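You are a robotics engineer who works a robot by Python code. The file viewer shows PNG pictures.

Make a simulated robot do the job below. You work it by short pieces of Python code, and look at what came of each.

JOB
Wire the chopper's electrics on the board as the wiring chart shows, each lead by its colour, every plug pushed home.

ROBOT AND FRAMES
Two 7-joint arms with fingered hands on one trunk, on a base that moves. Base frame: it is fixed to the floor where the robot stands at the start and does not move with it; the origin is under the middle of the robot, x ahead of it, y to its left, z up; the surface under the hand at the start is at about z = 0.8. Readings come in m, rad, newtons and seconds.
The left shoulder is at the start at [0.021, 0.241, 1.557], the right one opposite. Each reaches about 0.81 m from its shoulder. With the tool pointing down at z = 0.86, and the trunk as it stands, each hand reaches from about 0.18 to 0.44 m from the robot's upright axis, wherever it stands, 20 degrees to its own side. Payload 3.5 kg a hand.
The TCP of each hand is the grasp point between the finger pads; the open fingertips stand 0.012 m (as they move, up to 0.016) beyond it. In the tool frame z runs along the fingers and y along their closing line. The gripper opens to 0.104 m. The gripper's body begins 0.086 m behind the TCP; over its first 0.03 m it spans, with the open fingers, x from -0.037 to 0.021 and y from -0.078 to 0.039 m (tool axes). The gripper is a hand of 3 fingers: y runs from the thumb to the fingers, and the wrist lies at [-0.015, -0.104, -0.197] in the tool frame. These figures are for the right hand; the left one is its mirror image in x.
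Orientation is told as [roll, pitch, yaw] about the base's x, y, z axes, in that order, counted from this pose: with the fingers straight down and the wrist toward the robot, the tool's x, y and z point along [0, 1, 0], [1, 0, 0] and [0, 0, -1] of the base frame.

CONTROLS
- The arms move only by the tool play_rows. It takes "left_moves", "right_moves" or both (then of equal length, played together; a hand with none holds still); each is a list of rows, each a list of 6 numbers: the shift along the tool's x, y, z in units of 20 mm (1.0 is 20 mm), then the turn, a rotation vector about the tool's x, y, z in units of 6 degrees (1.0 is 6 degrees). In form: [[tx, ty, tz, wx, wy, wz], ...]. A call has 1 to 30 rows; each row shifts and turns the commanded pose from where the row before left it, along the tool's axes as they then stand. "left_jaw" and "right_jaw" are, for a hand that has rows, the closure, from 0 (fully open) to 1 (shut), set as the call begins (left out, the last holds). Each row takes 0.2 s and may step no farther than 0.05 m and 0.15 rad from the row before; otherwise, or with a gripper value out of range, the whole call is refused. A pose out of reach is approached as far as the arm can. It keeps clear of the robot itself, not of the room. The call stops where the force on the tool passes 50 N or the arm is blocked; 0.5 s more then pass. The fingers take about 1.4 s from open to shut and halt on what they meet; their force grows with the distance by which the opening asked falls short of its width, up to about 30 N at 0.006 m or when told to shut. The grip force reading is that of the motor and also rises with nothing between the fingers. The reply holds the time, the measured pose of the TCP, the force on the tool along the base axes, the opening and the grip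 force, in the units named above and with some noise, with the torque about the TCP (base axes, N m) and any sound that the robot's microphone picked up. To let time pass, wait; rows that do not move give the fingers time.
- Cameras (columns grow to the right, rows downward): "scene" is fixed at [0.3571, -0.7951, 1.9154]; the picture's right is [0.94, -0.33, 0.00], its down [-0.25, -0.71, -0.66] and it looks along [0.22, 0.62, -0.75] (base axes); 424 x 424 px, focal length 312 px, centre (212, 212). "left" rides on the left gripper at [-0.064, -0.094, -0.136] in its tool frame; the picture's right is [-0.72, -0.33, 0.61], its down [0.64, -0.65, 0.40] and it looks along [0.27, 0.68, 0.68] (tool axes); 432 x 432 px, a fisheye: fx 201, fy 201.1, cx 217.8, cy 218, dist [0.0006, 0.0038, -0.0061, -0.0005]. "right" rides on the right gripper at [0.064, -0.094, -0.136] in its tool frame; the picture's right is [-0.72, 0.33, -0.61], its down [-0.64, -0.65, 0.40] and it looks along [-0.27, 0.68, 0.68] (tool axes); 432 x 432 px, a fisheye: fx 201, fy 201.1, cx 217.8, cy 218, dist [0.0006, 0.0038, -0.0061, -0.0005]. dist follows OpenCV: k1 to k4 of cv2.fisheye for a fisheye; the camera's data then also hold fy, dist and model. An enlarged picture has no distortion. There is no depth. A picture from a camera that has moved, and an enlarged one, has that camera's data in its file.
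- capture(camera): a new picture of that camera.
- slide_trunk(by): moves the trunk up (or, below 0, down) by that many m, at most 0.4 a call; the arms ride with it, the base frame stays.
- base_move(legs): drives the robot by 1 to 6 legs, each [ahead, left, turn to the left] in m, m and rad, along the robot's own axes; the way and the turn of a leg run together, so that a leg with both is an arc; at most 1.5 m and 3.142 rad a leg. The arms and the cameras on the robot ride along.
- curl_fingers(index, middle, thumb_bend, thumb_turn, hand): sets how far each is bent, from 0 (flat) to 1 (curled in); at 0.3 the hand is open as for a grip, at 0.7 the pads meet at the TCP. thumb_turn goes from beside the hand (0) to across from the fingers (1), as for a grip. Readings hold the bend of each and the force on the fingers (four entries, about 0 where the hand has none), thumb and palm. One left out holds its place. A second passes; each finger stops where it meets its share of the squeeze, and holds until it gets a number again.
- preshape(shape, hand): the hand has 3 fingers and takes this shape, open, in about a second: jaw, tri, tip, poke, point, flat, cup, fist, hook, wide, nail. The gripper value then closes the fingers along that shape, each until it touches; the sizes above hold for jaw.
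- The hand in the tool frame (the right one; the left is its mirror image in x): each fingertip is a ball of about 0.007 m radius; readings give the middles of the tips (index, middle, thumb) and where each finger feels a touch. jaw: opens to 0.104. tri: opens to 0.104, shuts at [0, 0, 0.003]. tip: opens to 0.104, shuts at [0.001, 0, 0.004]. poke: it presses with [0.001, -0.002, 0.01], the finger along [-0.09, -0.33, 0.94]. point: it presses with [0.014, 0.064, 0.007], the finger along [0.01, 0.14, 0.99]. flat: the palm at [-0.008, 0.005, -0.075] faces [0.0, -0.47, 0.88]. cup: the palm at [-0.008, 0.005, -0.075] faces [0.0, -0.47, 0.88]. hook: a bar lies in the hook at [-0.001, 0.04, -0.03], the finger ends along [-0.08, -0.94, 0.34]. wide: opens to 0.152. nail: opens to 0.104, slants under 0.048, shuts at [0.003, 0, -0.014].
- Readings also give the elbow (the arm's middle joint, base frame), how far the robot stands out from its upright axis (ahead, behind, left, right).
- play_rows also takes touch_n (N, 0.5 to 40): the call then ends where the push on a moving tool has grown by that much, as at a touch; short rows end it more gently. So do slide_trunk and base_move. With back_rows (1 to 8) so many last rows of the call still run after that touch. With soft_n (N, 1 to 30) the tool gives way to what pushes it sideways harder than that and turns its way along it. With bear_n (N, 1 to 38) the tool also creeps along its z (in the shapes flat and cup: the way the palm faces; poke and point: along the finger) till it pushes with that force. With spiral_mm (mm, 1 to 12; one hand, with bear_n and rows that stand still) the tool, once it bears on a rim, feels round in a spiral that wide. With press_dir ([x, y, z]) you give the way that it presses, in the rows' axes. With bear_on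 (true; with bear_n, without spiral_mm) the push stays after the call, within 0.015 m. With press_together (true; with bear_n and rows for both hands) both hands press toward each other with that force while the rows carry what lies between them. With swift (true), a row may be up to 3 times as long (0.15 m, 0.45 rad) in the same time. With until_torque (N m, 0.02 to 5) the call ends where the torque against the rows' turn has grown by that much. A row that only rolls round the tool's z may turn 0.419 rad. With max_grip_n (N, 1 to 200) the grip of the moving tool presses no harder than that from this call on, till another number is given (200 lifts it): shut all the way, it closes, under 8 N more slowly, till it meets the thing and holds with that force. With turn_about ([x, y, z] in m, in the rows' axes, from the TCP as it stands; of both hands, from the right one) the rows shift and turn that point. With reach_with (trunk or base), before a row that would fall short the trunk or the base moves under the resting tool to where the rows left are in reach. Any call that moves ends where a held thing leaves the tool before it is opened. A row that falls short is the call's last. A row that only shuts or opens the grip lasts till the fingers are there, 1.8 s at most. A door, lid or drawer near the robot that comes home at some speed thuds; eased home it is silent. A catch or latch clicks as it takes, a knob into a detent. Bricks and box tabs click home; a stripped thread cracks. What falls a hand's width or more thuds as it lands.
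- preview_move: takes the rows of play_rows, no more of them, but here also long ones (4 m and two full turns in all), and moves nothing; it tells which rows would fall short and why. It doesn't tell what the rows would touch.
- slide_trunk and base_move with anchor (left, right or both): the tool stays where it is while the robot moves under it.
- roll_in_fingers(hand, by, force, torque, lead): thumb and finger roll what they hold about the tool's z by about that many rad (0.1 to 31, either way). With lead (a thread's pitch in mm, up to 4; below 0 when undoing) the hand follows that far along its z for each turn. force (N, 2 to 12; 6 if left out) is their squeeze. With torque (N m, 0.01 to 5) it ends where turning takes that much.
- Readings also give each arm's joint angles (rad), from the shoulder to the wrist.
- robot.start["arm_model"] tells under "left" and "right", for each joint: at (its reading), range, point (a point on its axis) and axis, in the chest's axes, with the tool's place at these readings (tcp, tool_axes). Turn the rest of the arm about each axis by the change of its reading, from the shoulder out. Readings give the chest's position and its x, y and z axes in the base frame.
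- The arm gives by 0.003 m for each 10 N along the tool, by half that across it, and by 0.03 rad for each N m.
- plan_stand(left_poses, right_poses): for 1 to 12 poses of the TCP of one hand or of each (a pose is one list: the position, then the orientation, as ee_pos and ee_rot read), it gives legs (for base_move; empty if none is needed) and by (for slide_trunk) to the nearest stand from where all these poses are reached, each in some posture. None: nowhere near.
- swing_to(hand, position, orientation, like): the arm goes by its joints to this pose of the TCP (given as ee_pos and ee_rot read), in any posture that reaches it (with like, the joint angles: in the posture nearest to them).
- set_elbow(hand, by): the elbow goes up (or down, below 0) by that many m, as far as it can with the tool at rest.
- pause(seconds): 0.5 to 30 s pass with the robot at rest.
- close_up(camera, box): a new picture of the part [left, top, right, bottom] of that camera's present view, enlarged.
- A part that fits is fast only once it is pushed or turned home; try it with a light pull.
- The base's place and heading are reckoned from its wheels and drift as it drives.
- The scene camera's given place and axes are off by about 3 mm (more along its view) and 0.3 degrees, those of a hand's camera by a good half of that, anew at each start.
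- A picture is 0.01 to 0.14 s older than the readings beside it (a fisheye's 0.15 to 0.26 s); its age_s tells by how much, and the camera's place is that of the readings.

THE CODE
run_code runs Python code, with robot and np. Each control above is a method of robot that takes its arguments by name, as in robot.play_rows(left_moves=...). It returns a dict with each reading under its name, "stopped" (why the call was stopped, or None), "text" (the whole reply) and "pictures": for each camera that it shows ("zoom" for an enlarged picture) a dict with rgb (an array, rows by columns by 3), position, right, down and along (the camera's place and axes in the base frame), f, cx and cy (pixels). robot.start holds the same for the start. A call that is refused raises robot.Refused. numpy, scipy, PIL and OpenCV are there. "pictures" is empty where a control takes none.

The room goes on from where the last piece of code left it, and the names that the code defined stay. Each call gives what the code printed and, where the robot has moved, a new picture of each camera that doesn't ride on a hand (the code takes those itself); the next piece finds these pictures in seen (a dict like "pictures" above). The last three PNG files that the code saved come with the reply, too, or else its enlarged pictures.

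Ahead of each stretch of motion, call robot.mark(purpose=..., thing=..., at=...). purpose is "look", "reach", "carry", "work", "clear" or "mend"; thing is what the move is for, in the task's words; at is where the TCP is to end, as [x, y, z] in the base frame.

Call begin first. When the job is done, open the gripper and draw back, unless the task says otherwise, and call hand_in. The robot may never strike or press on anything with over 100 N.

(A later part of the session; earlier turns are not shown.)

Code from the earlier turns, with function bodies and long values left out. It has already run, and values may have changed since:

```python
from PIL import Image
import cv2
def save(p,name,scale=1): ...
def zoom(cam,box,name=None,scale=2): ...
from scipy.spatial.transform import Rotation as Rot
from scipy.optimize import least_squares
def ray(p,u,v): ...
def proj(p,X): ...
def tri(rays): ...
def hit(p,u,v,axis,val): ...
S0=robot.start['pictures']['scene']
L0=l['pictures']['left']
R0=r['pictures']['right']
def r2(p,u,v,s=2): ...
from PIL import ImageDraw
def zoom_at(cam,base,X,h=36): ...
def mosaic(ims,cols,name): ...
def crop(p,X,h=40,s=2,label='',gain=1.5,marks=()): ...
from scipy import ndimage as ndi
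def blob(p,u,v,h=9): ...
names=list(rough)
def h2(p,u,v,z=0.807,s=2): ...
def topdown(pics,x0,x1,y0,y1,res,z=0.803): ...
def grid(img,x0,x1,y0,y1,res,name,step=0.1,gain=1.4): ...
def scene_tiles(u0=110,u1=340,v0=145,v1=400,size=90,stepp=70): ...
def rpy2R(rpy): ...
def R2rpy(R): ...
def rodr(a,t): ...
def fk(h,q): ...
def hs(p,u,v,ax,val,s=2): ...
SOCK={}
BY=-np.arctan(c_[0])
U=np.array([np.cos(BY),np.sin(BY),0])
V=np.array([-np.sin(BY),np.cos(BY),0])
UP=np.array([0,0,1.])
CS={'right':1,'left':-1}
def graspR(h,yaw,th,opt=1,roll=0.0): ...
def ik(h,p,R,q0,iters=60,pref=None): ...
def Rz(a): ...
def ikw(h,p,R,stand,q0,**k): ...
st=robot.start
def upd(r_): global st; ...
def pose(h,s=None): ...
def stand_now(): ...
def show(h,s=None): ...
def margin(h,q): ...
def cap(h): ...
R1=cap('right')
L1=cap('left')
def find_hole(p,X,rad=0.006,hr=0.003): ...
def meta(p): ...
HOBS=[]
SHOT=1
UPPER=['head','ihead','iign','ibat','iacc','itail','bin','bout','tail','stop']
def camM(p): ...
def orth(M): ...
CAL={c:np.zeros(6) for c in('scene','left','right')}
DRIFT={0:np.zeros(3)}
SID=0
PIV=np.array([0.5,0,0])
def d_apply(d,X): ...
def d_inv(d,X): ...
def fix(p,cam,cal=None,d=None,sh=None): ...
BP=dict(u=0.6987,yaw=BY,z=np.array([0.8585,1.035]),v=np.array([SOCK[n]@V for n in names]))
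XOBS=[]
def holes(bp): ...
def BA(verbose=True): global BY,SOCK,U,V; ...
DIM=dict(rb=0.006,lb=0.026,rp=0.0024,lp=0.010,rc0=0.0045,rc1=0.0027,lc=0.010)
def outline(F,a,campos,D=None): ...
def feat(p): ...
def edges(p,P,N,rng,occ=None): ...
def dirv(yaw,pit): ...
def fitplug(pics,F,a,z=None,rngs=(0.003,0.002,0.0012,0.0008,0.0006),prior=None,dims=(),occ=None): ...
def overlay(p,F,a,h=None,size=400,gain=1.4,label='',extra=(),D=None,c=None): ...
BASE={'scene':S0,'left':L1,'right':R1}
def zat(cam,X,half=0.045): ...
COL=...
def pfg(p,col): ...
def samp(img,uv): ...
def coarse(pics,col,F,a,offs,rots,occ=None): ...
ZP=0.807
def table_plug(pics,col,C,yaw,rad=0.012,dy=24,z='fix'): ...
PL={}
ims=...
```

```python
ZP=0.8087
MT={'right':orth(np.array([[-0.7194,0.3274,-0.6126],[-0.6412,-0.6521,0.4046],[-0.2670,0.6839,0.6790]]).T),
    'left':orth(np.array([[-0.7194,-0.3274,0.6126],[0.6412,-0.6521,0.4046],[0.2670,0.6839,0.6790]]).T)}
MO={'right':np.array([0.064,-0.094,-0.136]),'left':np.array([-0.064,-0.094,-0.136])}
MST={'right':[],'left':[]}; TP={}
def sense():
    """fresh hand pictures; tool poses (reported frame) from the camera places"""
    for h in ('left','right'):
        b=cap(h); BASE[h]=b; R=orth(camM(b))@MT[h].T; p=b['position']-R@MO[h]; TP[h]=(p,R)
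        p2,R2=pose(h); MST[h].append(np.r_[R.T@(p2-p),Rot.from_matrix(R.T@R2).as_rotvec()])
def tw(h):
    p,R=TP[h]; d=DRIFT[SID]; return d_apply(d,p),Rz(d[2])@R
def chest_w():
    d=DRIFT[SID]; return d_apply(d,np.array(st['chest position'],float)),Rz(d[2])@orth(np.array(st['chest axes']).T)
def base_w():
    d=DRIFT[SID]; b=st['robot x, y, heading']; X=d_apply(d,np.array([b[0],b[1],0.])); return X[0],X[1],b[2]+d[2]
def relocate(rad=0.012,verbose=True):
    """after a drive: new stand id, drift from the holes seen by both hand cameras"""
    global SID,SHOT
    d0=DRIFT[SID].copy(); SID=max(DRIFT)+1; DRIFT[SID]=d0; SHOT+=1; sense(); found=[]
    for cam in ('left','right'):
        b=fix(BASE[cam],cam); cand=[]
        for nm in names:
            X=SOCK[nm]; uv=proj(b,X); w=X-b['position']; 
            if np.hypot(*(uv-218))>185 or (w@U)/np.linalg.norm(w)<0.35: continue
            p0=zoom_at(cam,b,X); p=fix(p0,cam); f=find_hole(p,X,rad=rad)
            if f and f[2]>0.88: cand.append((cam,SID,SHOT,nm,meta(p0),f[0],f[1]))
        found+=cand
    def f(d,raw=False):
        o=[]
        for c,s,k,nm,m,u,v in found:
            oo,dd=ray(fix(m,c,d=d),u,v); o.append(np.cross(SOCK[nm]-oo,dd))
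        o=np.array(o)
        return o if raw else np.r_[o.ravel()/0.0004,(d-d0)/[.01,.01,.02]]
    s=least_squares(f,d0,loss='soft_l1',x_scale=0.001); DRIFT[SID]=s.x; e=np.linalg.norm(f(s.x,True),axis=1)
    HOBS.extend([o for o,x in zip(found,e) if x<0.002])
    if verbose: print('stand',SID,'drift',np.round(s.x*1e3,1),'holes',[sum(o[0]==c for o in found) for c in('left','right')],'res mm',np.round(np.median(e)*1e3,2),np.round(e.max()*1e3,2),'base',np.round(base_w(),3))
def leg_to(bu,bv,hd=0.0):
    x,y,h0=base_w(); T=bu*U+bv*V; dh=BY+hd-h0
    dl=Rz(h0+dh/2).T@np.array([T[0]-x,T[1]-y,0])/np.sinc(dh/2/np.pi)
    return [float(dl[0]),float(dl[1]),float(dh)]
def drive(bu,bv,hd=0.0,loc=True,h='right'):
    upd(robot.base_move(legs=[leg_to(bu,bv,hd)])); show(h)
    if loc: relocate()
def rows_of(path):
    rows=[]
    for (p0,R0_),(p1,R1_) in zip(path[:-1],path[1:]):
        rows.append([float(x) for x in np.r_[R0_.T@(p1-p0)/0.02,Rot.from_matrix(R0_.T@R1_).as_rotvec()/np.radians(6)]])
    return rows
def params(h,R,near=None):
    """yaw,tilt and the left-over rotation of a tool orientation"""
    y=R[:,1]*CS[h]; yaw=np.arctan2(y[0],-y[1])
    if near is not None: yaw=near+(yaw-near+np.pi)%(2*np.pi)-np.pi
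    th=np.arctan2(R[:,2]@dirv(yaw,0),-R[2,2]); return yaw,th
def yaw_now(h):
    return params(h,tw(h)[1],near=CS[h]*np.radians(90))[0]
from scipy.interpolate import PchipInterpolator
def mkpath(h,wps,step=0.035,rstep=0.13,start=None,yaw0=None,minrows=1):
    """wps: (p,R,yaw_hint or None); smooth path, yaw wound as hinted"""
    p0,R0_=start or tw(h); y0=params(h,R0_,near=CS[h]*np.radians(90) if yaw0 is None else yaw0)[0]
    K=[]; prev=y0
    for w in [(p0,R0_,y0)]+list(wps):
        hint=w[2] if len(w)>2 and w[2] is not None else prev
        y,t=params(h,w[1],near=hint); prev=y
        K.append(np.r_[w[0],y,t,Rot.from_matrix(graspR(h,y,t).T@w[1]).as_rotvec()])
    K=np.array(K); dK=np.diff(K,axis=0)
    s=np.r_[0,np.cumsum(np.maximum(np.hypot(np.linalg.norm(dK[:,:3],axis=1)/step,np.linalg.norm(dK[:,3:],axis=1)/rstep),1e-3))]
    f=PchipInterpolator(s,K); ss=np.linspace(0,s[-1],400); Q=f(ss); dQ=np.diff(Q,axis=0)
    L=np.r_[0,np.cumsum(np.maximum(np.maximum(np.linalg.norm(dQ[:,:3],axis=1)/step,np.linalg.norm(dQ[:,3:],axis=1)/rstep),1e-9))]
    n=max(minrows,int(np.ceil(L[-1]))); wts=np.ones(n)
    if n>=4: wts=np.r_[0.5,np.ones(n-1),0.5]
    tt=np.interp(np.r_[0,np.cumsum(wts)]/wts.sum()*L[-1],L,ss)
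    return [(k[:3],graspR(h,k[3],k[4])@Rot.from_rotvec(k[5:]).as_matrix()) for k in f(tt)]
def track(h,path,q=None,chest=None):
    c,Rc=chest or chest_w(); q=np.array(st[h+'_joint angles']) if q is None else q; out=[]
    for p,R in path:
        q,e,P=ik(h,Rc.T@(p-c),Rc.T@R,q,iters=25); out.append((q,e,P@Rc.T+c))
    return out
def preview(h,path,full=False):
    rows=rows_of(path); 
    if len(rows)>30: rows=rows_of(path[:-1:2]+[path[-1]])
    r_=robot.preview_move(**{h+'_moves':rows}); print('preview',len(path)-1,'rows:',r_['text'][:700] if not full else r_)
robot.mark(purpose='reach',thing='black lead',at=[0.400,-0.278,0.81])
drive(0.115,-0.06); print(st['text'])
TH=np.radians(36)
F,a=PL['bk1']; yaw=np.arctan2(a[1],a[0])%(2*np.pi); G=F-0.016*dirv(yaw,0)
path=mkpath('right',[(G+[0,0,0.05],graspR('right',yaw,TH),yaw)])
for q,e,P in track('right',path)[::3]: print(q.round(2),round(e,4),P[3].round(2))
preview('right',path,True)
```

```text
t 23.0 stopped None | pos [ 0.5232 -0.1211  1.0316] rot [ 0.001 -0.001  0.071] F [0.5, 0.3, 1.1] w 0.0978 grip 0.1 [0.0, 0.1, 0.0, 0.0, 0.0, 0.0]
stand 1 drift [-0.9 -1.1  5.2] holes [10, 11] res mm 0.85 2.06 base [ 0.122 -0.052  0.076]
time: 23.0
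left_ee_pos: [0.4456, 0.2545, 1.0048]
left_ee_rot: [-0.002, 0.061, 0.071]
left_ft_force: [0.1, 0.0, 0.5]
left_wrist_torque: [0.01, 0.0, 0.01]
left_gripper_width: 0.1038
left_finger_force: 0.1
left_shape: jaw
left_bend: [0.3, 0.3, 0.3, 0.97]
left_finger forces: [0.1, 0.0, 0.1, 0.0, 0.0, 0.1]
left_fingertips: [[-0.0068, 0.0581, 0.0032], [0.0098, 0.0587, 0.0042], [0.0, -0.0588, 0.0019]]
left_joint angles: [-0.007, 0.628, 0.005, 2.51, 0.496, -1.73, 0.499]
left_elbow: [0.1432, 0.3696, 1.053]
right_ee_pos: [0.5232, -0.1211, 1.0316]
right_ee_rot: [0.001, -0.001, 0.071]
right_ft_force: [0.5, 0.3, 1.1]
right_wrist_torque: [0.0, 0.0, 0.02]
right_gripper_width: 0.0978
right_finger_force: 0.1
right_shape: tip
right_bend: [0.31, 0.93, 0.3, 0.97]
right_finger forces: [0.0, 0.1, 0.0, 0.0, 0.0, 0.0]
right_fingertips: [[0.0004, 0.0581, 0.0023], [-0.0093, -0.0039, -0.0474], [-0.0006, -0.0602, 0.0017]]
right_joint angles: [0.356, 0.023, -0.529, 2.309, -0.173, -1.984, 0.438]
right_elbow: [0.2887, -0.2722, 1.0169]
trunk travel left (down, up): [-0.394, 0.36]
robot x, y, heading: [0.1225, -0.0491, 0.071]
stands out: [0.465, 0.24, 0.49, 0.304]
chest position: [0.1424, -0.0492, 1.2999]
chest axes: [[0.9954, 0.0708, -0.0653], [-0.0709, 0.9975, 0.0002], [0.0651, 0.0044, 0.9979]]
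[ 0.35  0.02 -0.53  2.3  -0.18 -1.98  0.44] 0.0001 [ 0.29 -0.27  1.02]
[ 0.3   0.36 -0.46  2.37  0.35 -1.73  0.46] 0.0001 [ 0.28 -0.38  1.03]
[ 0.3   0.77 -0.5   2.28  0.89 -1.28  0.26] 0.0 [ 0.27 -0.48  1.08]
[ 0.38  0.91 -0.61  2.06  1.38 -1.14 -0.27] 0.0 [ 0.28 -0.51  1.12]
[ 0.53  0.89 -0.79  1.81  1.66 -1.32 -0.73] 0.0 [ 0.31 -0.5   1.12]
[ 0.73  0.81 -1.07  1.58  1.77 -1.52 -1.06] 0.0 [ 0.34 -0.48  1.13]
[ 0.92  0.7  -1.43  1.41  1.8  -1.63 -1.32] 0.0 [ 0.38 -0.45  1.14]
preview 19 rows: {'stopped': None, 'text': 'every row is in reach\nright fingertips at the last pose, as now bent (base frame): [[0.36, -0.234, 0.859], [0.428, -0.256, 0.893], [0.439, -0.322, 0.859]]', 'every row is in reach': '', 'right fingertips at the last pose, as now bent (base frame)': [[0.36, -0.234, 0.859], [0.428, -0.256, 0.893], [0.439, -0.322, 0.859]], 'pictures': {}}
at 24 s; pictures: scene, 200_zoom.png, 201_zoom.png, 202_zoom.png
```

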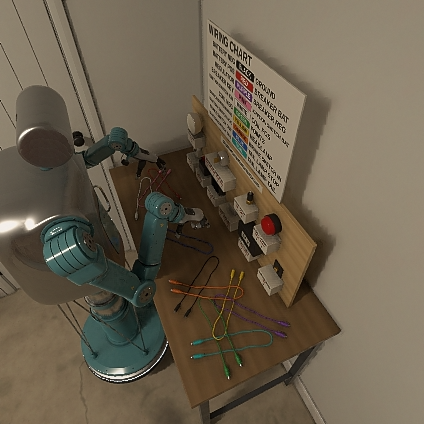

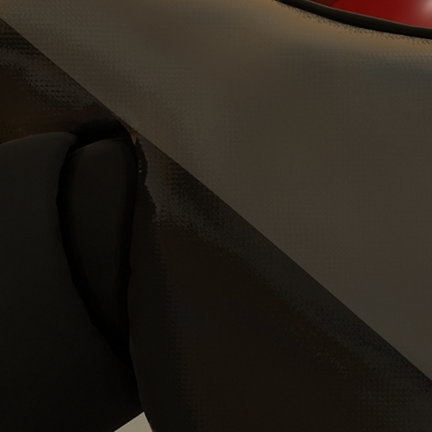

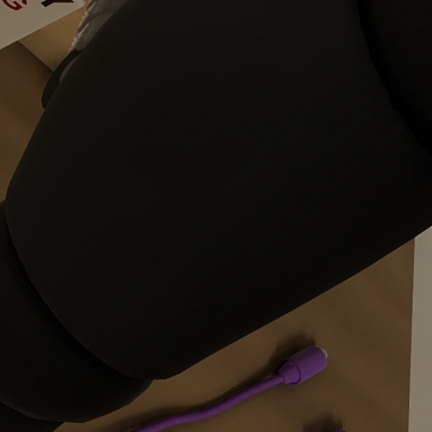

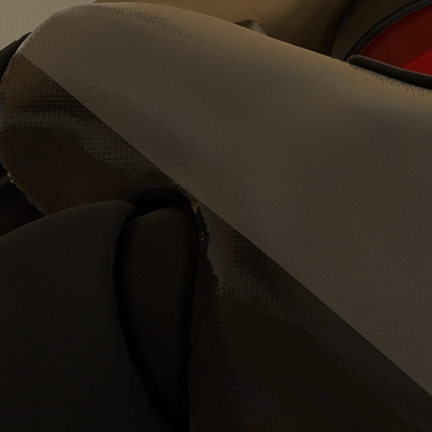

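```python
BA()
def tiny(): Image.new('RGB',(8,8)).save('t.png')
def play(h,path,jaw=None,quiet=False,**k):
    rows=rows_of(path); first=True
    while rows:
        n=30 if len(rows)>=36 or len(rows)<=30 else len(rows)-8
        kw={h+'_moves':rows[:n]}; rows=rows[n:]
        if jaw is not None and first: kw[h+'_jaw']=jaw
        first=False; upd(robot.play_rows(**kw,**k))
        if st['stopped']: break
    sense()
    if not quiet: show(h)
    p,R=tw(h); e=p-path[-1][0]
    if not quiet: print('   err mm',np.round(e*1e3,1),'deg',np.round(np.degrees(Rot.from_matrix(R@path[-1][1].T).as_rotvec()),2),'q',st[h+'_joint angles'])
def rep(X): return [float(x) for x in np.round(d_inv(DRIFT[SID],np.asarray(X,float)),4)]
ps=[zat('scene',PL['bk1'][0])]
F,a,q=table_plug(ps,'black',(PL['bk1'][0]-0.013*PL['bk1'][1])[:2],yaw,rad=0.005,dy=8); print(F,a,q); PL['bk1']=(F,a)
yaw=np.arctan2(a[1],a[0])%(2*np.pi); G=F-0.016*dirv(yaw,0)
path=mkpath('right',[(G+[0,0,0.035],graspR('right',yaw,TH),yaw)])
play('right',path,jaw=0.68); print(st['right_fingertips'])
ps=[zat(c,G) for c in ('scene','right')]
mosaic([overlay(p,F,a,h=0.06,size=600) for p in ps],2,'a.png')
```

```text
scene [ 0.48 -3.96 -3.28  2.8  -0.84  5.86]
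left [-0.1  -0.    0.85 -2.81  1.21  1.12]
right [ 0.06  1.    1.76 -2.01 -0.58 -1.85]
u 0.6976098288192157 yaw 4.449022364882787 z [0.8617 1.0363]
[('scene', 0, 0, 18, 0.061180351105191315), ('right', 0, 0, 18, 0.14326315774928555), ('left', 0, 0, 18, 0.18737005454038141), ('left', 0, 1, 14, 0.15318067151178974), ('right', 0, 1, 14, 0.21456932193624415), ('left', 1, 2, 10, 0.14500821868370137), ('right', 1, 2, 10, 0.13717578297842986)]
[ 0.3887 -0.2887  0.8087] [-0.7469 -0.6649  0.001 ] (0.71, [0.84])
t 31.3 stopped None | pos [ 0.4019 -0.2783  0.8457] rot [0.626 0.    2.3  ] F [0.7, -0.5, 0.3] w 0.0308 grip 0.0 [0.1, 0.1, 0.0, 0.0, 0.0, 0.1]
   right joints allow a turn about the tool's z of: [2.443, -1.745]
   err mm [-1.   0.   0.5] deg [ 0.05 -0.03  0.08] q [0.67, 0.6, -1.049, 1.346, 1.517, -1.868, -1.37]
[[-0.0006, 0.0228, 0.004], [-0.0093, -0.0039, -0.0474], [0.0002, -0.0242, 0.0033]]
at 31 s; pictures: scene, a.png
```

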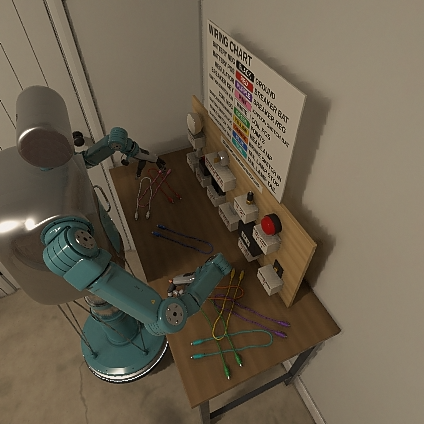

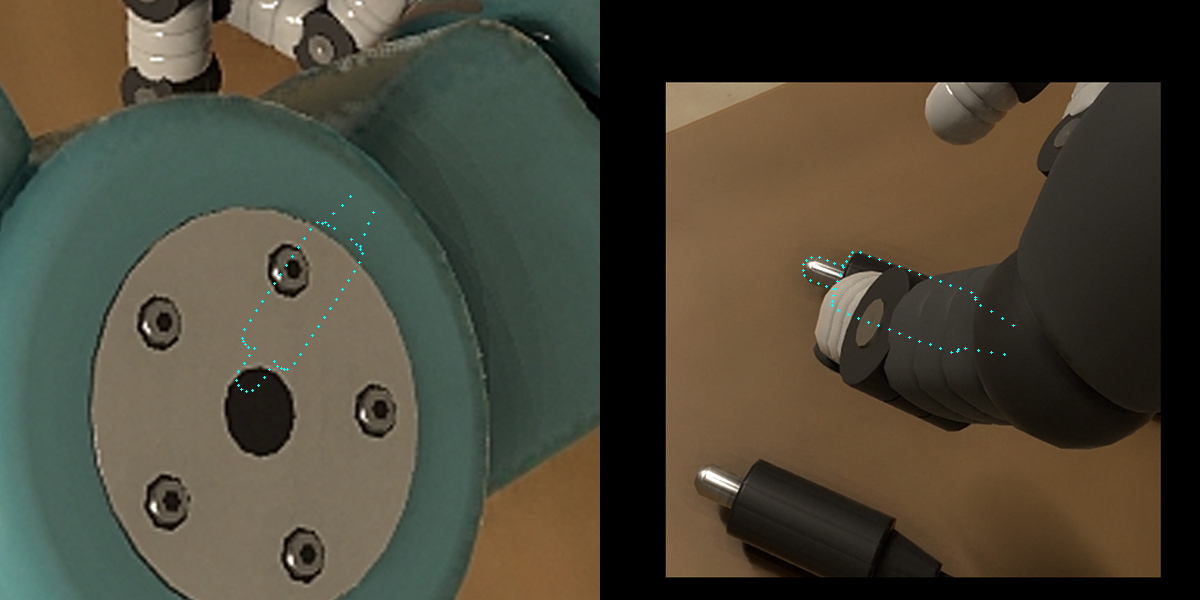

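```python
PIN=np.array([0,-0.0005,0.004])   # pinch point in the tool frame
Rg=graspR('right',yaw,TH); pg=G+[0,0,0.001]-Rg@PIN
p,R=tw('right')
path=mkpath('right',[(pg+[0,0,0.003],Rg,yaw)],step=0.012)+[(pg+[0,0,0.003-0.0007*i],Rg) for i in range(1,10)]
play('right',path,touch_n=2.0); print(st['right_fingertips'])
p,R=tw('right'); print('tips z',[(p+R@np.array(t))[2] for t in st['right_fingertips']])
pr=zat('right',G,0.035); pl=zat('left',G)
mosaic([overlay(q_,F,a,h=0.04,size=600) for q_ in (pr,pl)],2,'a.png')
```

```text
t 34.7 stopped stopped in row 12 (right hand): the force on the tool changed by as much as was asked; the commanded pose now lies on the row's line, as far along as the tool got | pos [ 0.4057 -0.2749  0.8127] rot [0.628 0.    2.302] F [-0.5, -0.6, 1.5] w 0.0319 grip 0.1 [0.1, 0.0, 0.1, 0.0, 0.8, 0.0]
   right joints allow a turn about the tool's z of: [2.618, -1.571] / stopped in row 12 (right hand): the force on the tool changed by as much as was asked; the commanded pose now lies on the row's line, as far along as the tool got
   err mm [ 0.5 -0.2  1.6] deg [ 0.02 -0.16 -0.03] q [0.7, 0.538, -1.141, 1.175, 1.508, -1.789, -1.471]
[[0.0006, 0.0237, 0.0038], [-0.0093, -0.0039, -0.0474], [-0.0002, -0.0248, 0.0026]]
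tips z [np.float64(0.8084755451196031), np.float64(0.8442097947406003), np.float64(0.8090566183393152)]
at 35 s; pictures: scene, a.png
```

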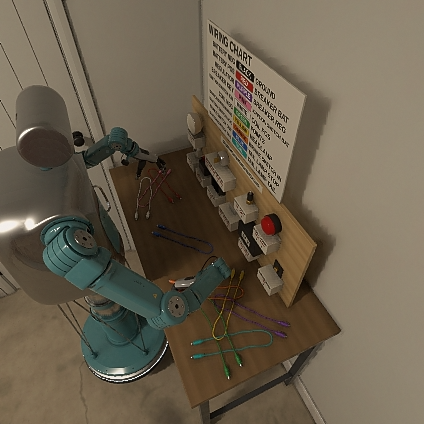

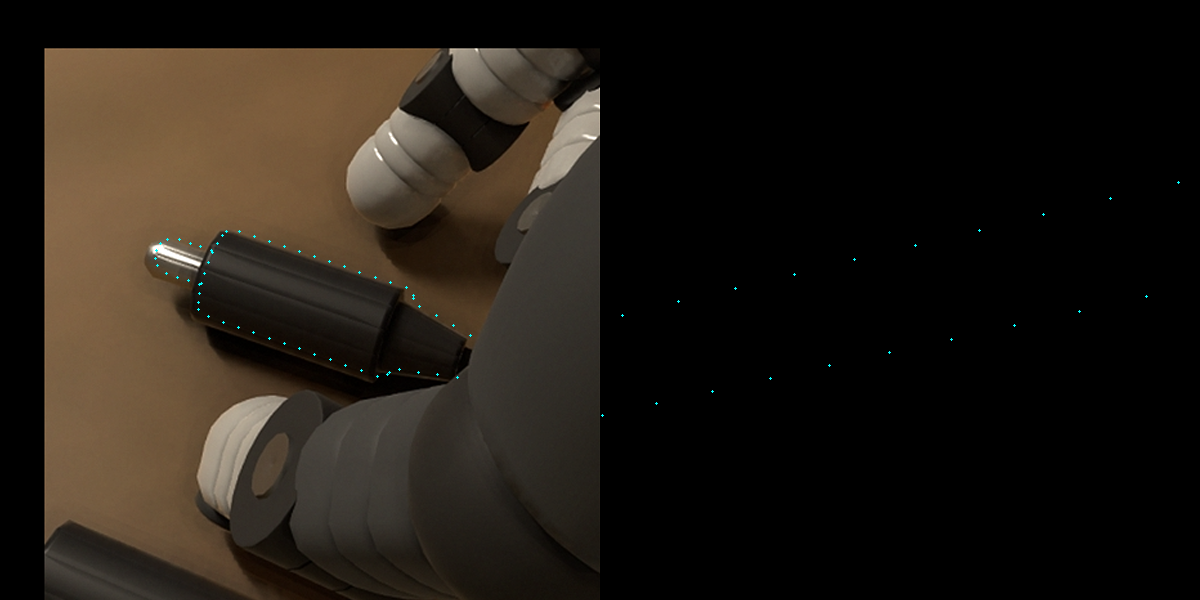

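```python
p,R=tw('right')
play('right',[(p,R),(p+[0,0,0.0003],R)]+[(p+[0,0,0.0003],R)]*3,jaw=1.0); print(st['text'][st['text'].find('right_'):][:900])
pr=zat('right',G,0.035)
mosaic([overlay(q_,F,a,h=0.035,size=600) for q_ in (pr,)],1,'a.png')
```

```text
t 37.0 stopped None | pos [ 0.4051 -0.2759  0.8127] rot [0.628 0.    2.302] F [0.9, 0.3, 1.2] w 0.0046 grip 13.4 [11.8, 0.0, 0.0, 0.1, 11.9, 0.0]
   right joints allow a turn about the tool's z of: [2.618, -1.571]
   err mm [0.6 0.9 0.5] deg [0.14 0.15 0.  ] q [0.7, 0.541, -1.14, 1.178, 1.51, -1.789, -1.471]
right_ee_pos: [0.4051, -0.2759, 0.8127]
right_ee_rot: [0.628, 0.0, 2.302]
right_ft_force: [0.9, 0.3, 1.2]
right_mean force: [0.24, 0.18, 0.53]
right_wrist_torque: [-0.03, -0.01, 0.04]
right_gripper_width: 0.0046
right_finger_force: 13.4
right_shape: tip
right_bend: [0.68, 0.99, 0.65, 1.0]
right_finger forces: [11.8, 0.0, 0.0, 0.1, 11.9, 0.0]
right_fingertips: [[0.0007, 0.0072, 0.0033], [-0.0095, -0.0028, -0.0574], [-0.0005, -0.0127, 0.0031]]
right_touch: [[-0.0005, 0.0026, 0.0048], -, [0.0, -0.0077, 0.0038]]
right_joint angles: [0.7, 0.541, -1.14, 1.178, 1.51, -1.789, -1.471]
right_elbow: [0.3601, -0.4043, 1.0852]
right joints allow a turn about the tool's z of: [2.618, -1.571]
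trunk travel left (down, up): [-0.394, 0.36]
robot x, y, heading: [0.123, -0.0493, 0.071]
stands out: [0.491, 0.24, 0.491, 0.448]
chest position: [0.1436, -0.0486, 1.2991]
chest axes: [[0.9954, 0.0709, -0.0645], [
at 37 s; pictures: scene, a.png
```

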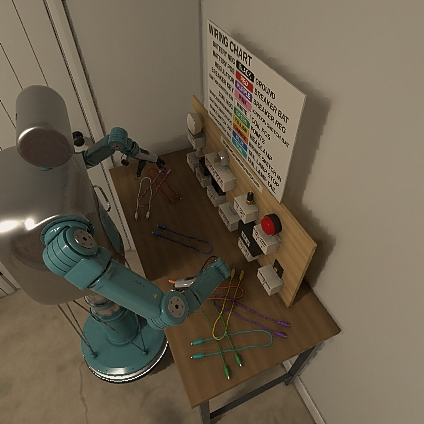

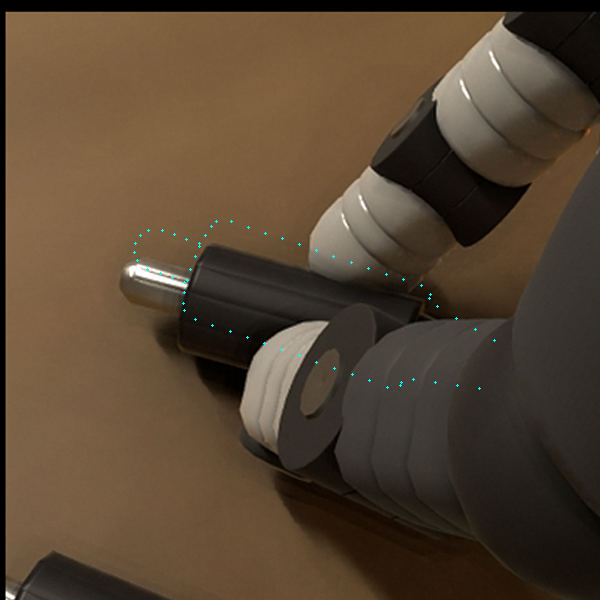

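```python
def seg_ray(o,P,A,B):
    """least distance between the sight lines o->P and the segment AB (sampled), for parts in front of P"""
    S=A+np.linspace(0,1,12)[:,None]*(B-A); D=P-o; L=np.linalg.norm(D,axis=1); D=D/L[:,None]
    t=np.minimum((S-o)@D.T,L[None]); return np.linalg.norm(S[:,None]-o-t[...,None]*D[None],axis=2).min(0)
def mkocc(h):
    p,R=tw(h); ft=np.array(st[h+'_fingertips']); c=CS[h]
    caps=[(ft[2],ft[2]+[0,-0.003,-0.015],0.0078),(ft[2]+[0,-0.003,-0.017],ft[2]+[0.002*c,-0.022,-0.05],0.0115),(ft[0],ft[0]+[0.003*c,0.018,-0.024],0.0076),
          (ft[2]+[0.002*c,-0.022,-0.05],np.array([0.003*c,-0.045,-0.085]),0.015),(ft[0]+[0.003*c,0.018,-0.024],np.array([0.012*c,0.03,-0.075]),0.009)]
    caps=[(p+R@A,p+R@B,r_) for A,B,r_ in caps]
    def occ(pic,P):
        m=np.zeros(len(P),bool)
        for A,B,r_ in caps: m|=seg_ray(pic['position'],P,A,B)<r_
        return m
    return occ
IH={}
def visible(cam,X):
    b=fix(BASE[cam],cam); uv=proj(b,X)
    return cam=='scene' or np.hypot(*(uv-218))<195
def inhand(h,col,cams=None,search=True,half=0.035,label=''):
    p,R=tw(h); Ft,at=IH[h]; F=p+R@Ft; a=R@at; occ=mkocc(h)
    ft=np.array(st[h+'_fingertips']); mid=p+R@((ft[0]+ft[2])/2); other='left' if h=='right' else 'right'
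    def prior(F,a):
        e=(mid-F); e=e-(e@a)*a
        return np.r_[(e@R[:,1])/0.0006,(e@np.cross(a,R[:,1]))/0.0015,(a@R[:,1])/0.08]
    own=zat(h,F-0.005*a,half)
    if search:
        s=(mid-F)@a; best=(-9,)
        for dp in np.radians(np.arange(-24,25,4)):
            for dy in np.radians([-8,-4,0,4,8]):
                a2=rodr(np.cross(a,R[:,1]),dy)@rodr(R[:,1],dp)@a; F2=mid-s*a2; up=np.cross(a2,R[:,1])
                offs=np.array([i*a2+j*up for i in np.arange(-0.004,0.0041,0.001) for j in (-0.002,-0.001,0,0.001,0.002)])
                F3,a3,sc=coarse([own],col,F2,a2,offs,[a2],occ); sc-=0.02*abs(dy)/0.07
                if sc>best[0]: best=(sc,F3,a3)
        F,a=best[1:]
    F,a,inl,D=fitplug([own],F,a,rngs=(0.0015,0.001,0.0007,0.0005),prior=prior,occ=occ)
    pics=[own]; used=[h]; allp=[(h,own)]
    for c in (cams if cams is not None else ('scene',other)):
        if not visible(c,F): continue
        pc=zat(c,F-0.005*a,half); allp.append((c,pc))
        P=F-np.array([0.001,0.003,0.005,0.007])[:,None]*a
        if samp(pfg(pc,col),proj(pc,P)).mean()>0.5: pics.append(pc); used.append(c)
    F1,a1=F,a
    if len(pics)>1: F,a,inl,D=fitplug(pics,F,a,rngs=(0.0015,0.001,0.0007,0.0005),prior=prior,occ=occ)
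    IH[h]=(R.T@(F-p),R.T@a); tip=F+DIM['lp']*a
    print('inhand',used,inl,'tip(tool)mm',np.round(R.T@(tip-p)*1e3,1),'own-only',np.round(R.T@(F1+DIM['lp']*a1-p)*1e3,1),'tilt %.1f side %.1f'%(np.degrees(np.arctan2(IH[h][1][2],abs(IH[h][1][0]))),np.degrees(np.arcsin(IH[h][1][1]))),'front %.1f'%((F-mid)@a*1e3))
    return F,a,allp
def insR(h,roll=0.0):
    """tool orientation that lays the held plug along the socket axis"""
    at=IH[h][1]; th=np.arctan2(at[2],abs(at[0])); R=graspR(h,BY,th,roll=roll); a=R@at
    ax=np.cross(a,U); s=np.linalg.norm(ax)
    return (rodr(ax/s,np.arcsin(s)) if s>1e-9 else np.eye(3))@R
def inspose(h,X,gap,R=None):
    R=insR(h) if R is None else R; Ft,at=IH[h]
    return X-gap*U-R@(Ft+DIM['lp']*at),R
SPH=np.array([[0,0.02,-0.03,0.014],[0.008,0.03,-0.07,0.016],[-0.014,0.028,-0.024,0.01],[-0.012,0.025,-0.08,0.025],[0,-0.03,-0.04,0.016],[-0.008,-0.01,-0.1,0.034],[-0.012,-0.05,-0.125,0.045],[-0.015,-0.075,-0.155,0.05],[-0.015,-0.104,-0.197,0.06],[0.068,-0.103,-0.145,0.027]])
KNOB=np.array([0.1765,0.5395,1.0754])
def clear(h,path,tr=None):
    tr=tr or track(h,path); m=dict(table=9,board=9,wall=9,knob=9)
    for (p,R),(q,e,P) in zip(path,tr):
        S=[(p+R@(s[:3]*[CS[h],1,1]),s[3]) for s in SPH]+[(P[3]+(P[5]-P[3])*t,0.055) for t in (0.25,0.5,0.75)]+[(P[3],0.07),((P[1]+P[3])/2,0.065)]
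        for X,r_ in S:
            if X@U>0.30-r_ and X@V>-0.62-r_: m['table']=min(m['table'],X[2]-r_-0.802)
            fu=BP['u'] if (X[2]-r_<1.17 and X@V+r_>-0.43) else BP['u']+0.045 if X@V+r_>-0.5 else 0.88
            m['board']=min(m['board'],fu-X@U-r_); m['wall']=min(m['wall'],0.585-X@V-r_); m['knob']=min(m['knob'],np.linalg.norm(X-KNOB)-r_-0.035)
    print('clear',{k:round(float(v),3) for k,v in m.items()},'ik err %.4f'%max(t[1] for t in tr),'margin %.2f'%min(margin(h,t[0]).min() for t in tr[1:]),'end q',tr[-1][0].round(2))
    return m
p,R=tw('right'); IH['right']=(R.T@(F-p),R.T@a)
F,a,ap=inhand('right','black')
mosaic([overlay(q_,F,a,h=0.03,size=450,label=c) for c,q_ in ap],3,'a.png')
pi,Ri=inspose('right',SOCK['neg'],0.02)
path=mkpath('right',[(p+[0,0,0.04],R,yaw),(np.array([0.47,-0.25,0.93]),graspR('right',np.radians(120),TH),np.radians(120)),(pi-0.06*U+[0,0,0.03],graspR('right',np.radians(20),TH),np.radians(20)),(pi,Ri,BY)])
clear('right',path); preview('right',path)
```

```text
inhand ['right', 'scene'] [0.44, 0.02] tip(tool)mm [20.8 -5.8 18.9] own-only [20.7 -5.9 18.6] tilt 35.8 side -6.8 front 17.1
clear {'table': 0.011, 'board': 0.039, 'wall': 0.645, 'knob': 0.624} ik err 0.0000 margin 0.22 end q [ 0.41 -0.18 -0.4   1.24 -0.89 -1.52  2.33]
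preview 33 rows: every row is in reach
right fingertips at the last pose, as now bent (base frame): [[0.67, -0.195, 0.863], [0.626, -0.183, 0.907], [0.669, -0.175, 0.863]]
at 37 s; pictures: scene, a.png
```

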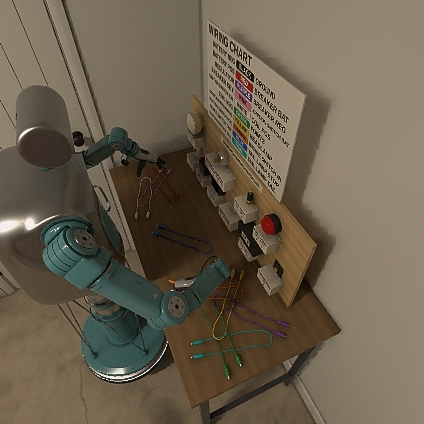

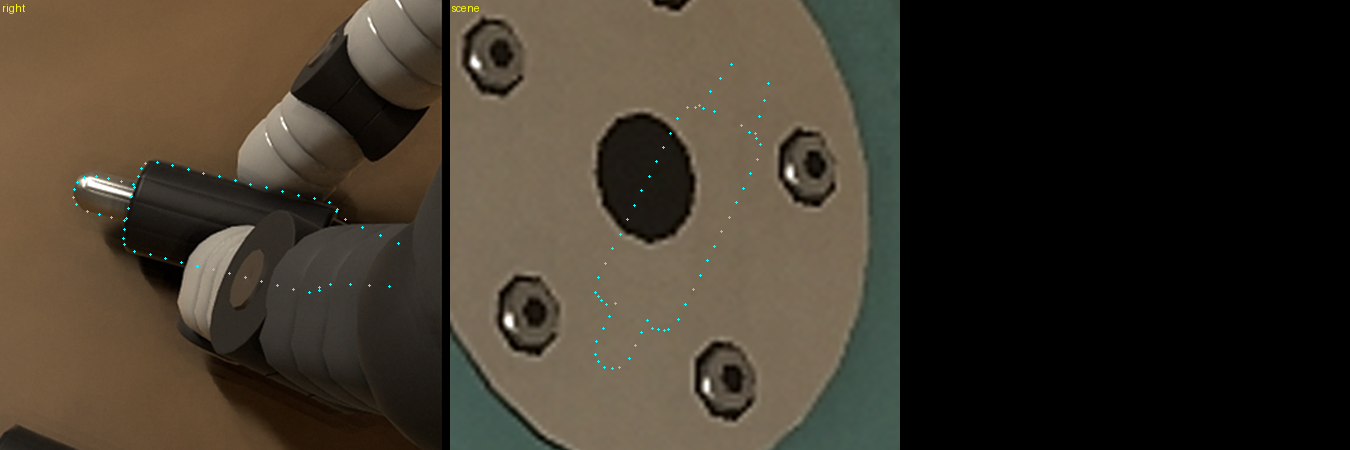

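```python
robot.mark(purpose='carry',thing='black lead to BATTERY NEG',at=rep(pi))
play('right',path); print(st['right_fingertips'])
F,a,ap=inhand('right','black')
tip=F+DIM['lp']*a; e=tip-SOCK['neg']; print('tip-hole uvz',np.round([e@U*1e3,e@V*1e3,e[2]*1e3],1),'axis',np.degrees([a@V,a[2]]))
mosaic([overlay(q_,F,a,h=0.04,size=450,label=c,c=tip,extra=[SOCK['neg']]) for c,q_ in ap],3,'a.png')
pz=zoom('scene',[150,200,320,370],'b.png')
```

```text
t 38.6 stopped stopped in row 6 (right hand): the held thing left the tool; the commanded pose is now the measured one | pos [ 0.4139 -0.2731  0.8946] rot [0.627 0.001 2.033] F [0.6, 0.8, -0.1] w 0.0 grip 9.8 [0.1, 0.0, 0.1, 0.0, 0.1, 0.0]
   right joints allow a turn about the tool's z of: [3.84, -1.92] / heard: thud / stopped in row 6 (right hand): the held thing left the tool; the commanded pose is now the measured one
   err mm [-254.5  -85.2   28.3] deg [  -0.06   -0.46 -151.44] q [0.731, 0.745, -1.052, 1.47, 1.74, -1.747, -1.141]
[[0.0024, 0.0043, 0.0036], [-0.0093, -0.0041, -0.0472], [-0.0006, -0.0082, 0.0027]]
inhand ['right'] [0.0] tip(tool)mm [20.7 -2.2 11.8] own-only [20.7 -2.2 11.8] tilt 23.7 side -0.6 front 12.6
tip-hole uvz [-329.9  -78.4   34.1] axis [-21.3379  12.1244]
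at 39 s; pictures: scene, a.png, b.png
```

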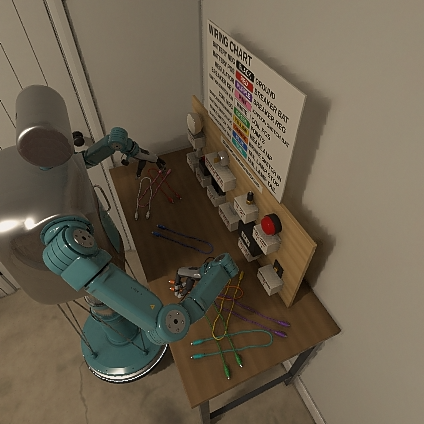

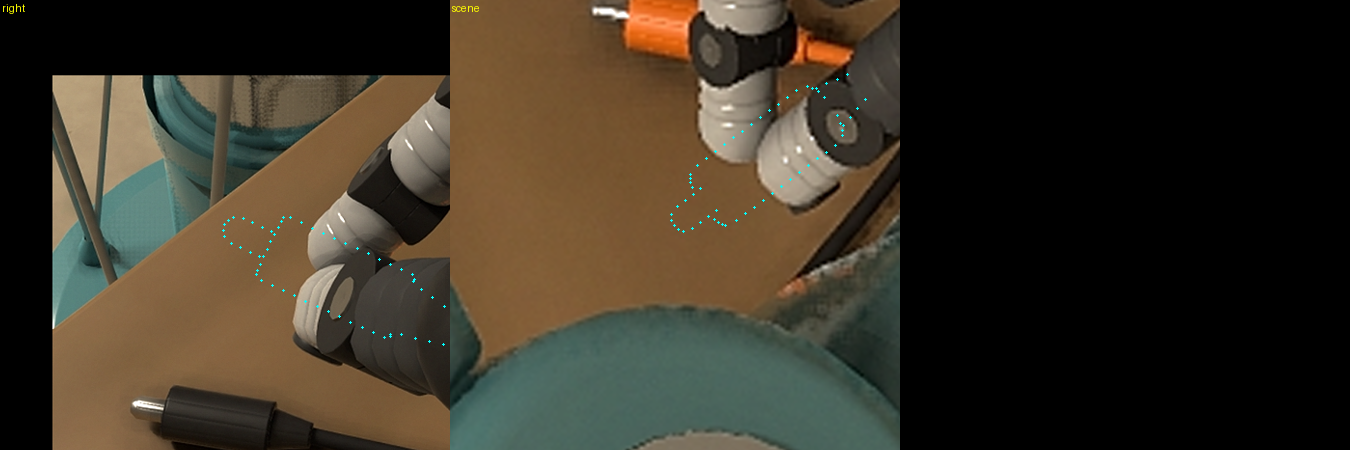

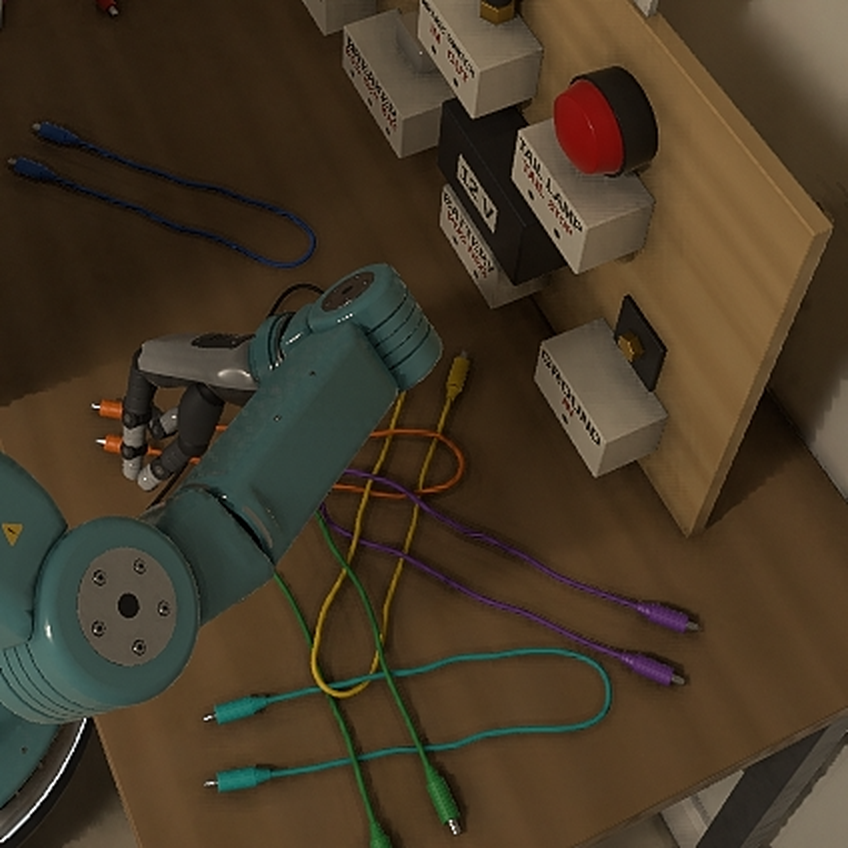

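```python
def topview(cams,C,half=0.1,name='a.png',res=None,z=None,gain=1.5,step=0.05):
    res=res or half/330; ims=[]
    for cam in cams:
        b=fix(BASE[cam],cam); T=[]
        n=1 if half<0.08 else 2 if half<0.2 else 3
        for i in range(n):
            for j in range(n):
                X=np.array([C[0]+half*(2*i+1-n)/n,C[1]+half*(2*j+1-n)/n,ZP])
                if visible(cam,X): T.append(zat(cam,X,half*1.5/n))
        img=topdown(T,C[0]-half,C[0]+half,C[1]-half,C[1]+half,res,z=z or ZP-0.002)
        grid(img,C[0]-half,C[0]+half,C[1]-half,C[1]+half,res,'tmp.png',step=step,gain=gain); ims.append(Image.open('tmp.png').copy())
    import os; os.remove('tmp.png'); mosaic(ims,len(ims),name)
topview(['right'],[0.42,-0.27],0.1)
p,R=tw('right'); pz=zat('scene',p+R@np.array([0,0,-0.02]),0.04); save(pz,'b.png',2)
```

```text
at 39 s; pictures: a.png, b.png
```

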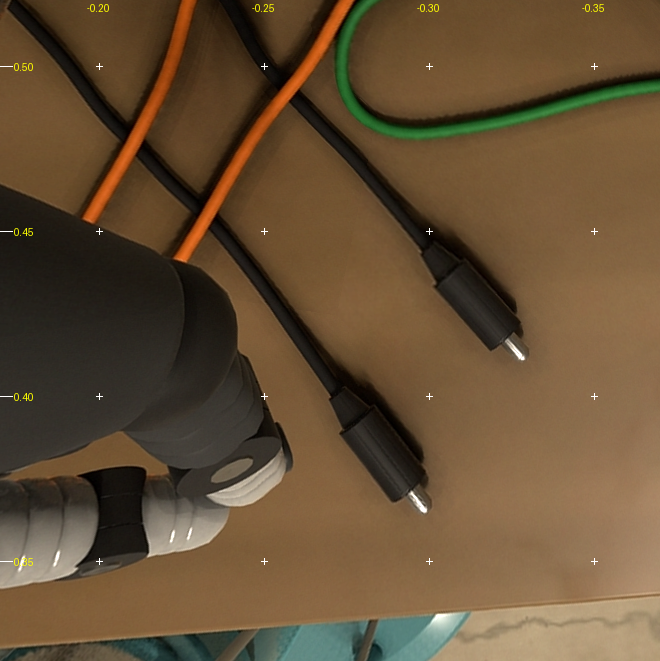

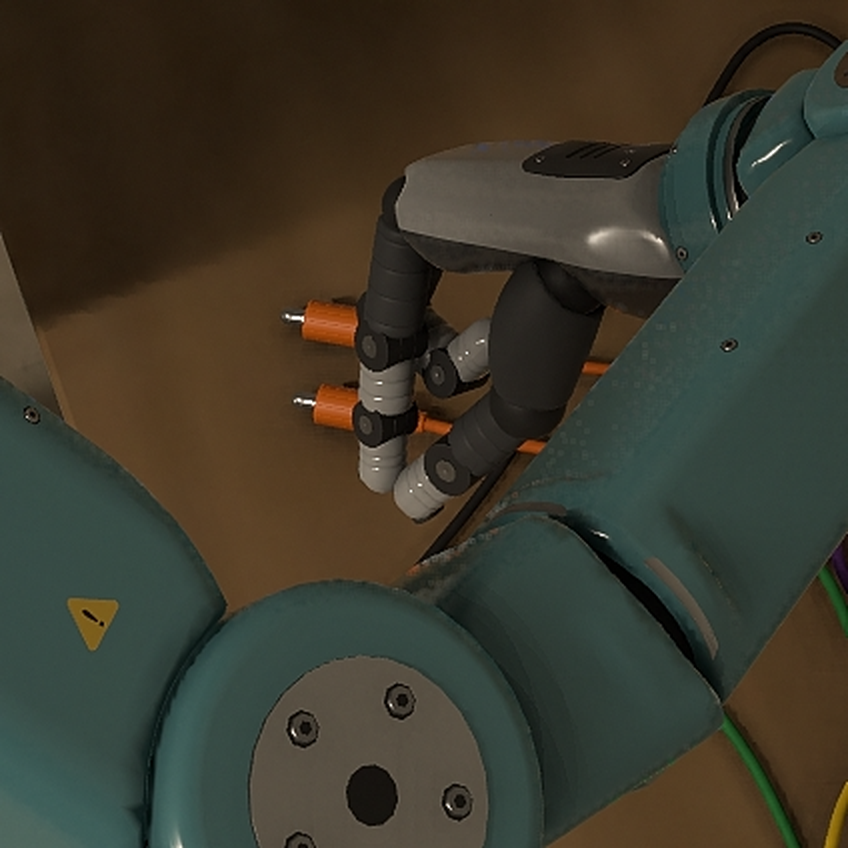

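```python
ps=[zat('right',np.array([0.383,-0.286,ZP]))]
F,a,q=table_plug(ps,'black',[0.383,-0.286],np.radians(-143),rad=0.006,dy=12); print(F,a,q); PL['bk1']=(F,a)
yaw=np.arctan2(a[1],a[0])%(2*np.pi); G=F-0.016*dirv(yaw,0)
robot.mark(purpose='mend',thing='black lead',at=rep(G))
upd(robot.preshape(shape='nail',hand='right')); sense(); print(st['right_fingertips'],st['right_gripper_width'])
p,R=tw('right')
path=mkpath('right',[(p+[-0.003,0,-0.01],graspR('right',np.radians(207),np.radians(30)),np.radians(207))],minrows=5)
play('right',path,jaw=0.76); print(st['right_fingertips'],st['right_bend'])
p,R=tw('right'); c=p+R@np.array([0,0,-0.02]); ft=[p+R@np.array(t) for t in st['right_fingertips']]
ims=[overlay(zat(cm,c,0.04),None,None,c=c,h=0.04,size=700,extra=ft) for cm in ('scene','right')]
mosaic(ims,2,'a.png')
```

```text
[ 0.3734 -0.2941  0.8087] [-0.7999 -0.6002 -0.0016] (0.67, [0.63])
[[0.0002, 0.054, 0.0043], [-0.0093, -0.0041, -0.0472], [0.0014, -0.055, 0.0031]] 0.0938
t 41.2 stopped None | pos [ 0.4086 -0.2718  0.887 ] rot [0.527 0.001 2.039] F [-0.7, 0.4, 0.0] w 0.0275 grip 1.3 [0.0, 0.0, 0.0, 0.1, 0.0, 0.0]
   right joints allow a turn about the tool's z of: [3.665, -2.094]
   err mm [-0.3  1.3  1.2] deg [-0.    0.13 -0.15] q [0.686, 0.796, -1.03, 1.559, 1.709, -1.663, -1.187]
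[[0.0024, 0.0201, -0.0134], [-0.0093, -0.0041, -0.0472], [0.002, -0.0216, -0.0149]] [0.71, 0.93, 0.5, 1.0]
at 41 s; pictures: scene, a.png
```

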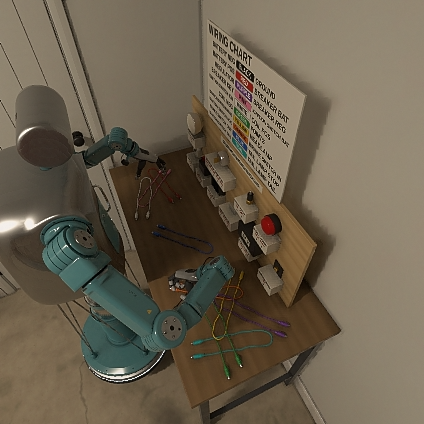

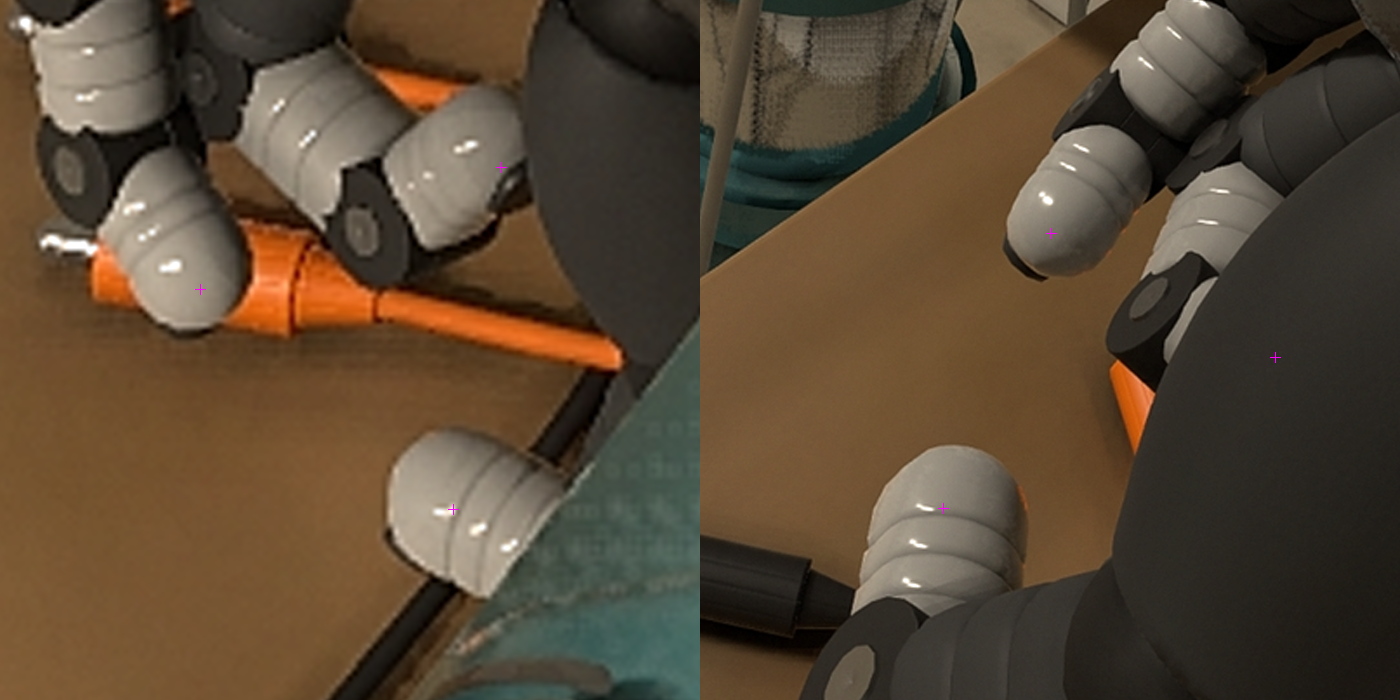

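```python
pcs=[zat(cm,c,0.04) for cm in ('scene','right')]
ims=[overlay(pc,None,None,c=c,h=0.04,size=700) for pc in pcs]
def ovray(im,pc,x,y):
    uv=np.linalg.solve(im.M[:,:2],np.array([x,y])-im.M[:,2]); return ray(pc,*uv)
for nm,s_,r_ in (('mid DIP',(362,229),(448,300)),('mid PIP',(198,80),(512,135)),('idx DIP',(67,170),(388,110)),('idx ball',(188,272),(356,225)),('idx nail',(195,335),(322,268))):
    X,e=tri([ovray(ims[0],pcs[0],*s_),ovray(ims[1],pcs[1],*r_)]); print(nm,np.round(R.T@(X-p)*1e3,1),np.round(e[0]*1e3,2))
print({h:np.round(np.mean(MST[h],0)*1e3,2) for h in MST},len(MST['right']))
# left hand (jaw shape) seen from the right camera / scene, for the pad and nail form
pl_,Rl=tw('left'); ftl=[pl_+Rl@np.array(t) for t in st['left_fingertips']]
ims=[overlay(zat('left',ftl[i],0.02),None,None,c=ftl[i],h=0.02,size=450,extra=ftl) for i in (0,2)]+[overlay(zat('right',ft[0],0.02),None,None,c=ft[0],h=0.02,size=450,extra=ft)]
mosaic(ims,3,'a.png')
```

```text
mid DIP [ -3.9   6.7 -30.6] 0.47
mid PIP [ -4.1  34.8 -30.9] 0.17
idx DIP [  5.   41.2 -14.7] 0.45
idx ball [  1.7  22.8 -12.8] 0.44
idx nail [ 0.2 19.8 -5.2] 0.18
{'right': array([ 0.6 , -0.35, -1.51,  0.44,  0.67, -2.46]), 'left': array([-0.05,  0.78, -0.32,  2.07, -0.95,  2.53])} 7
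at 41 s; pictures: a.png
```

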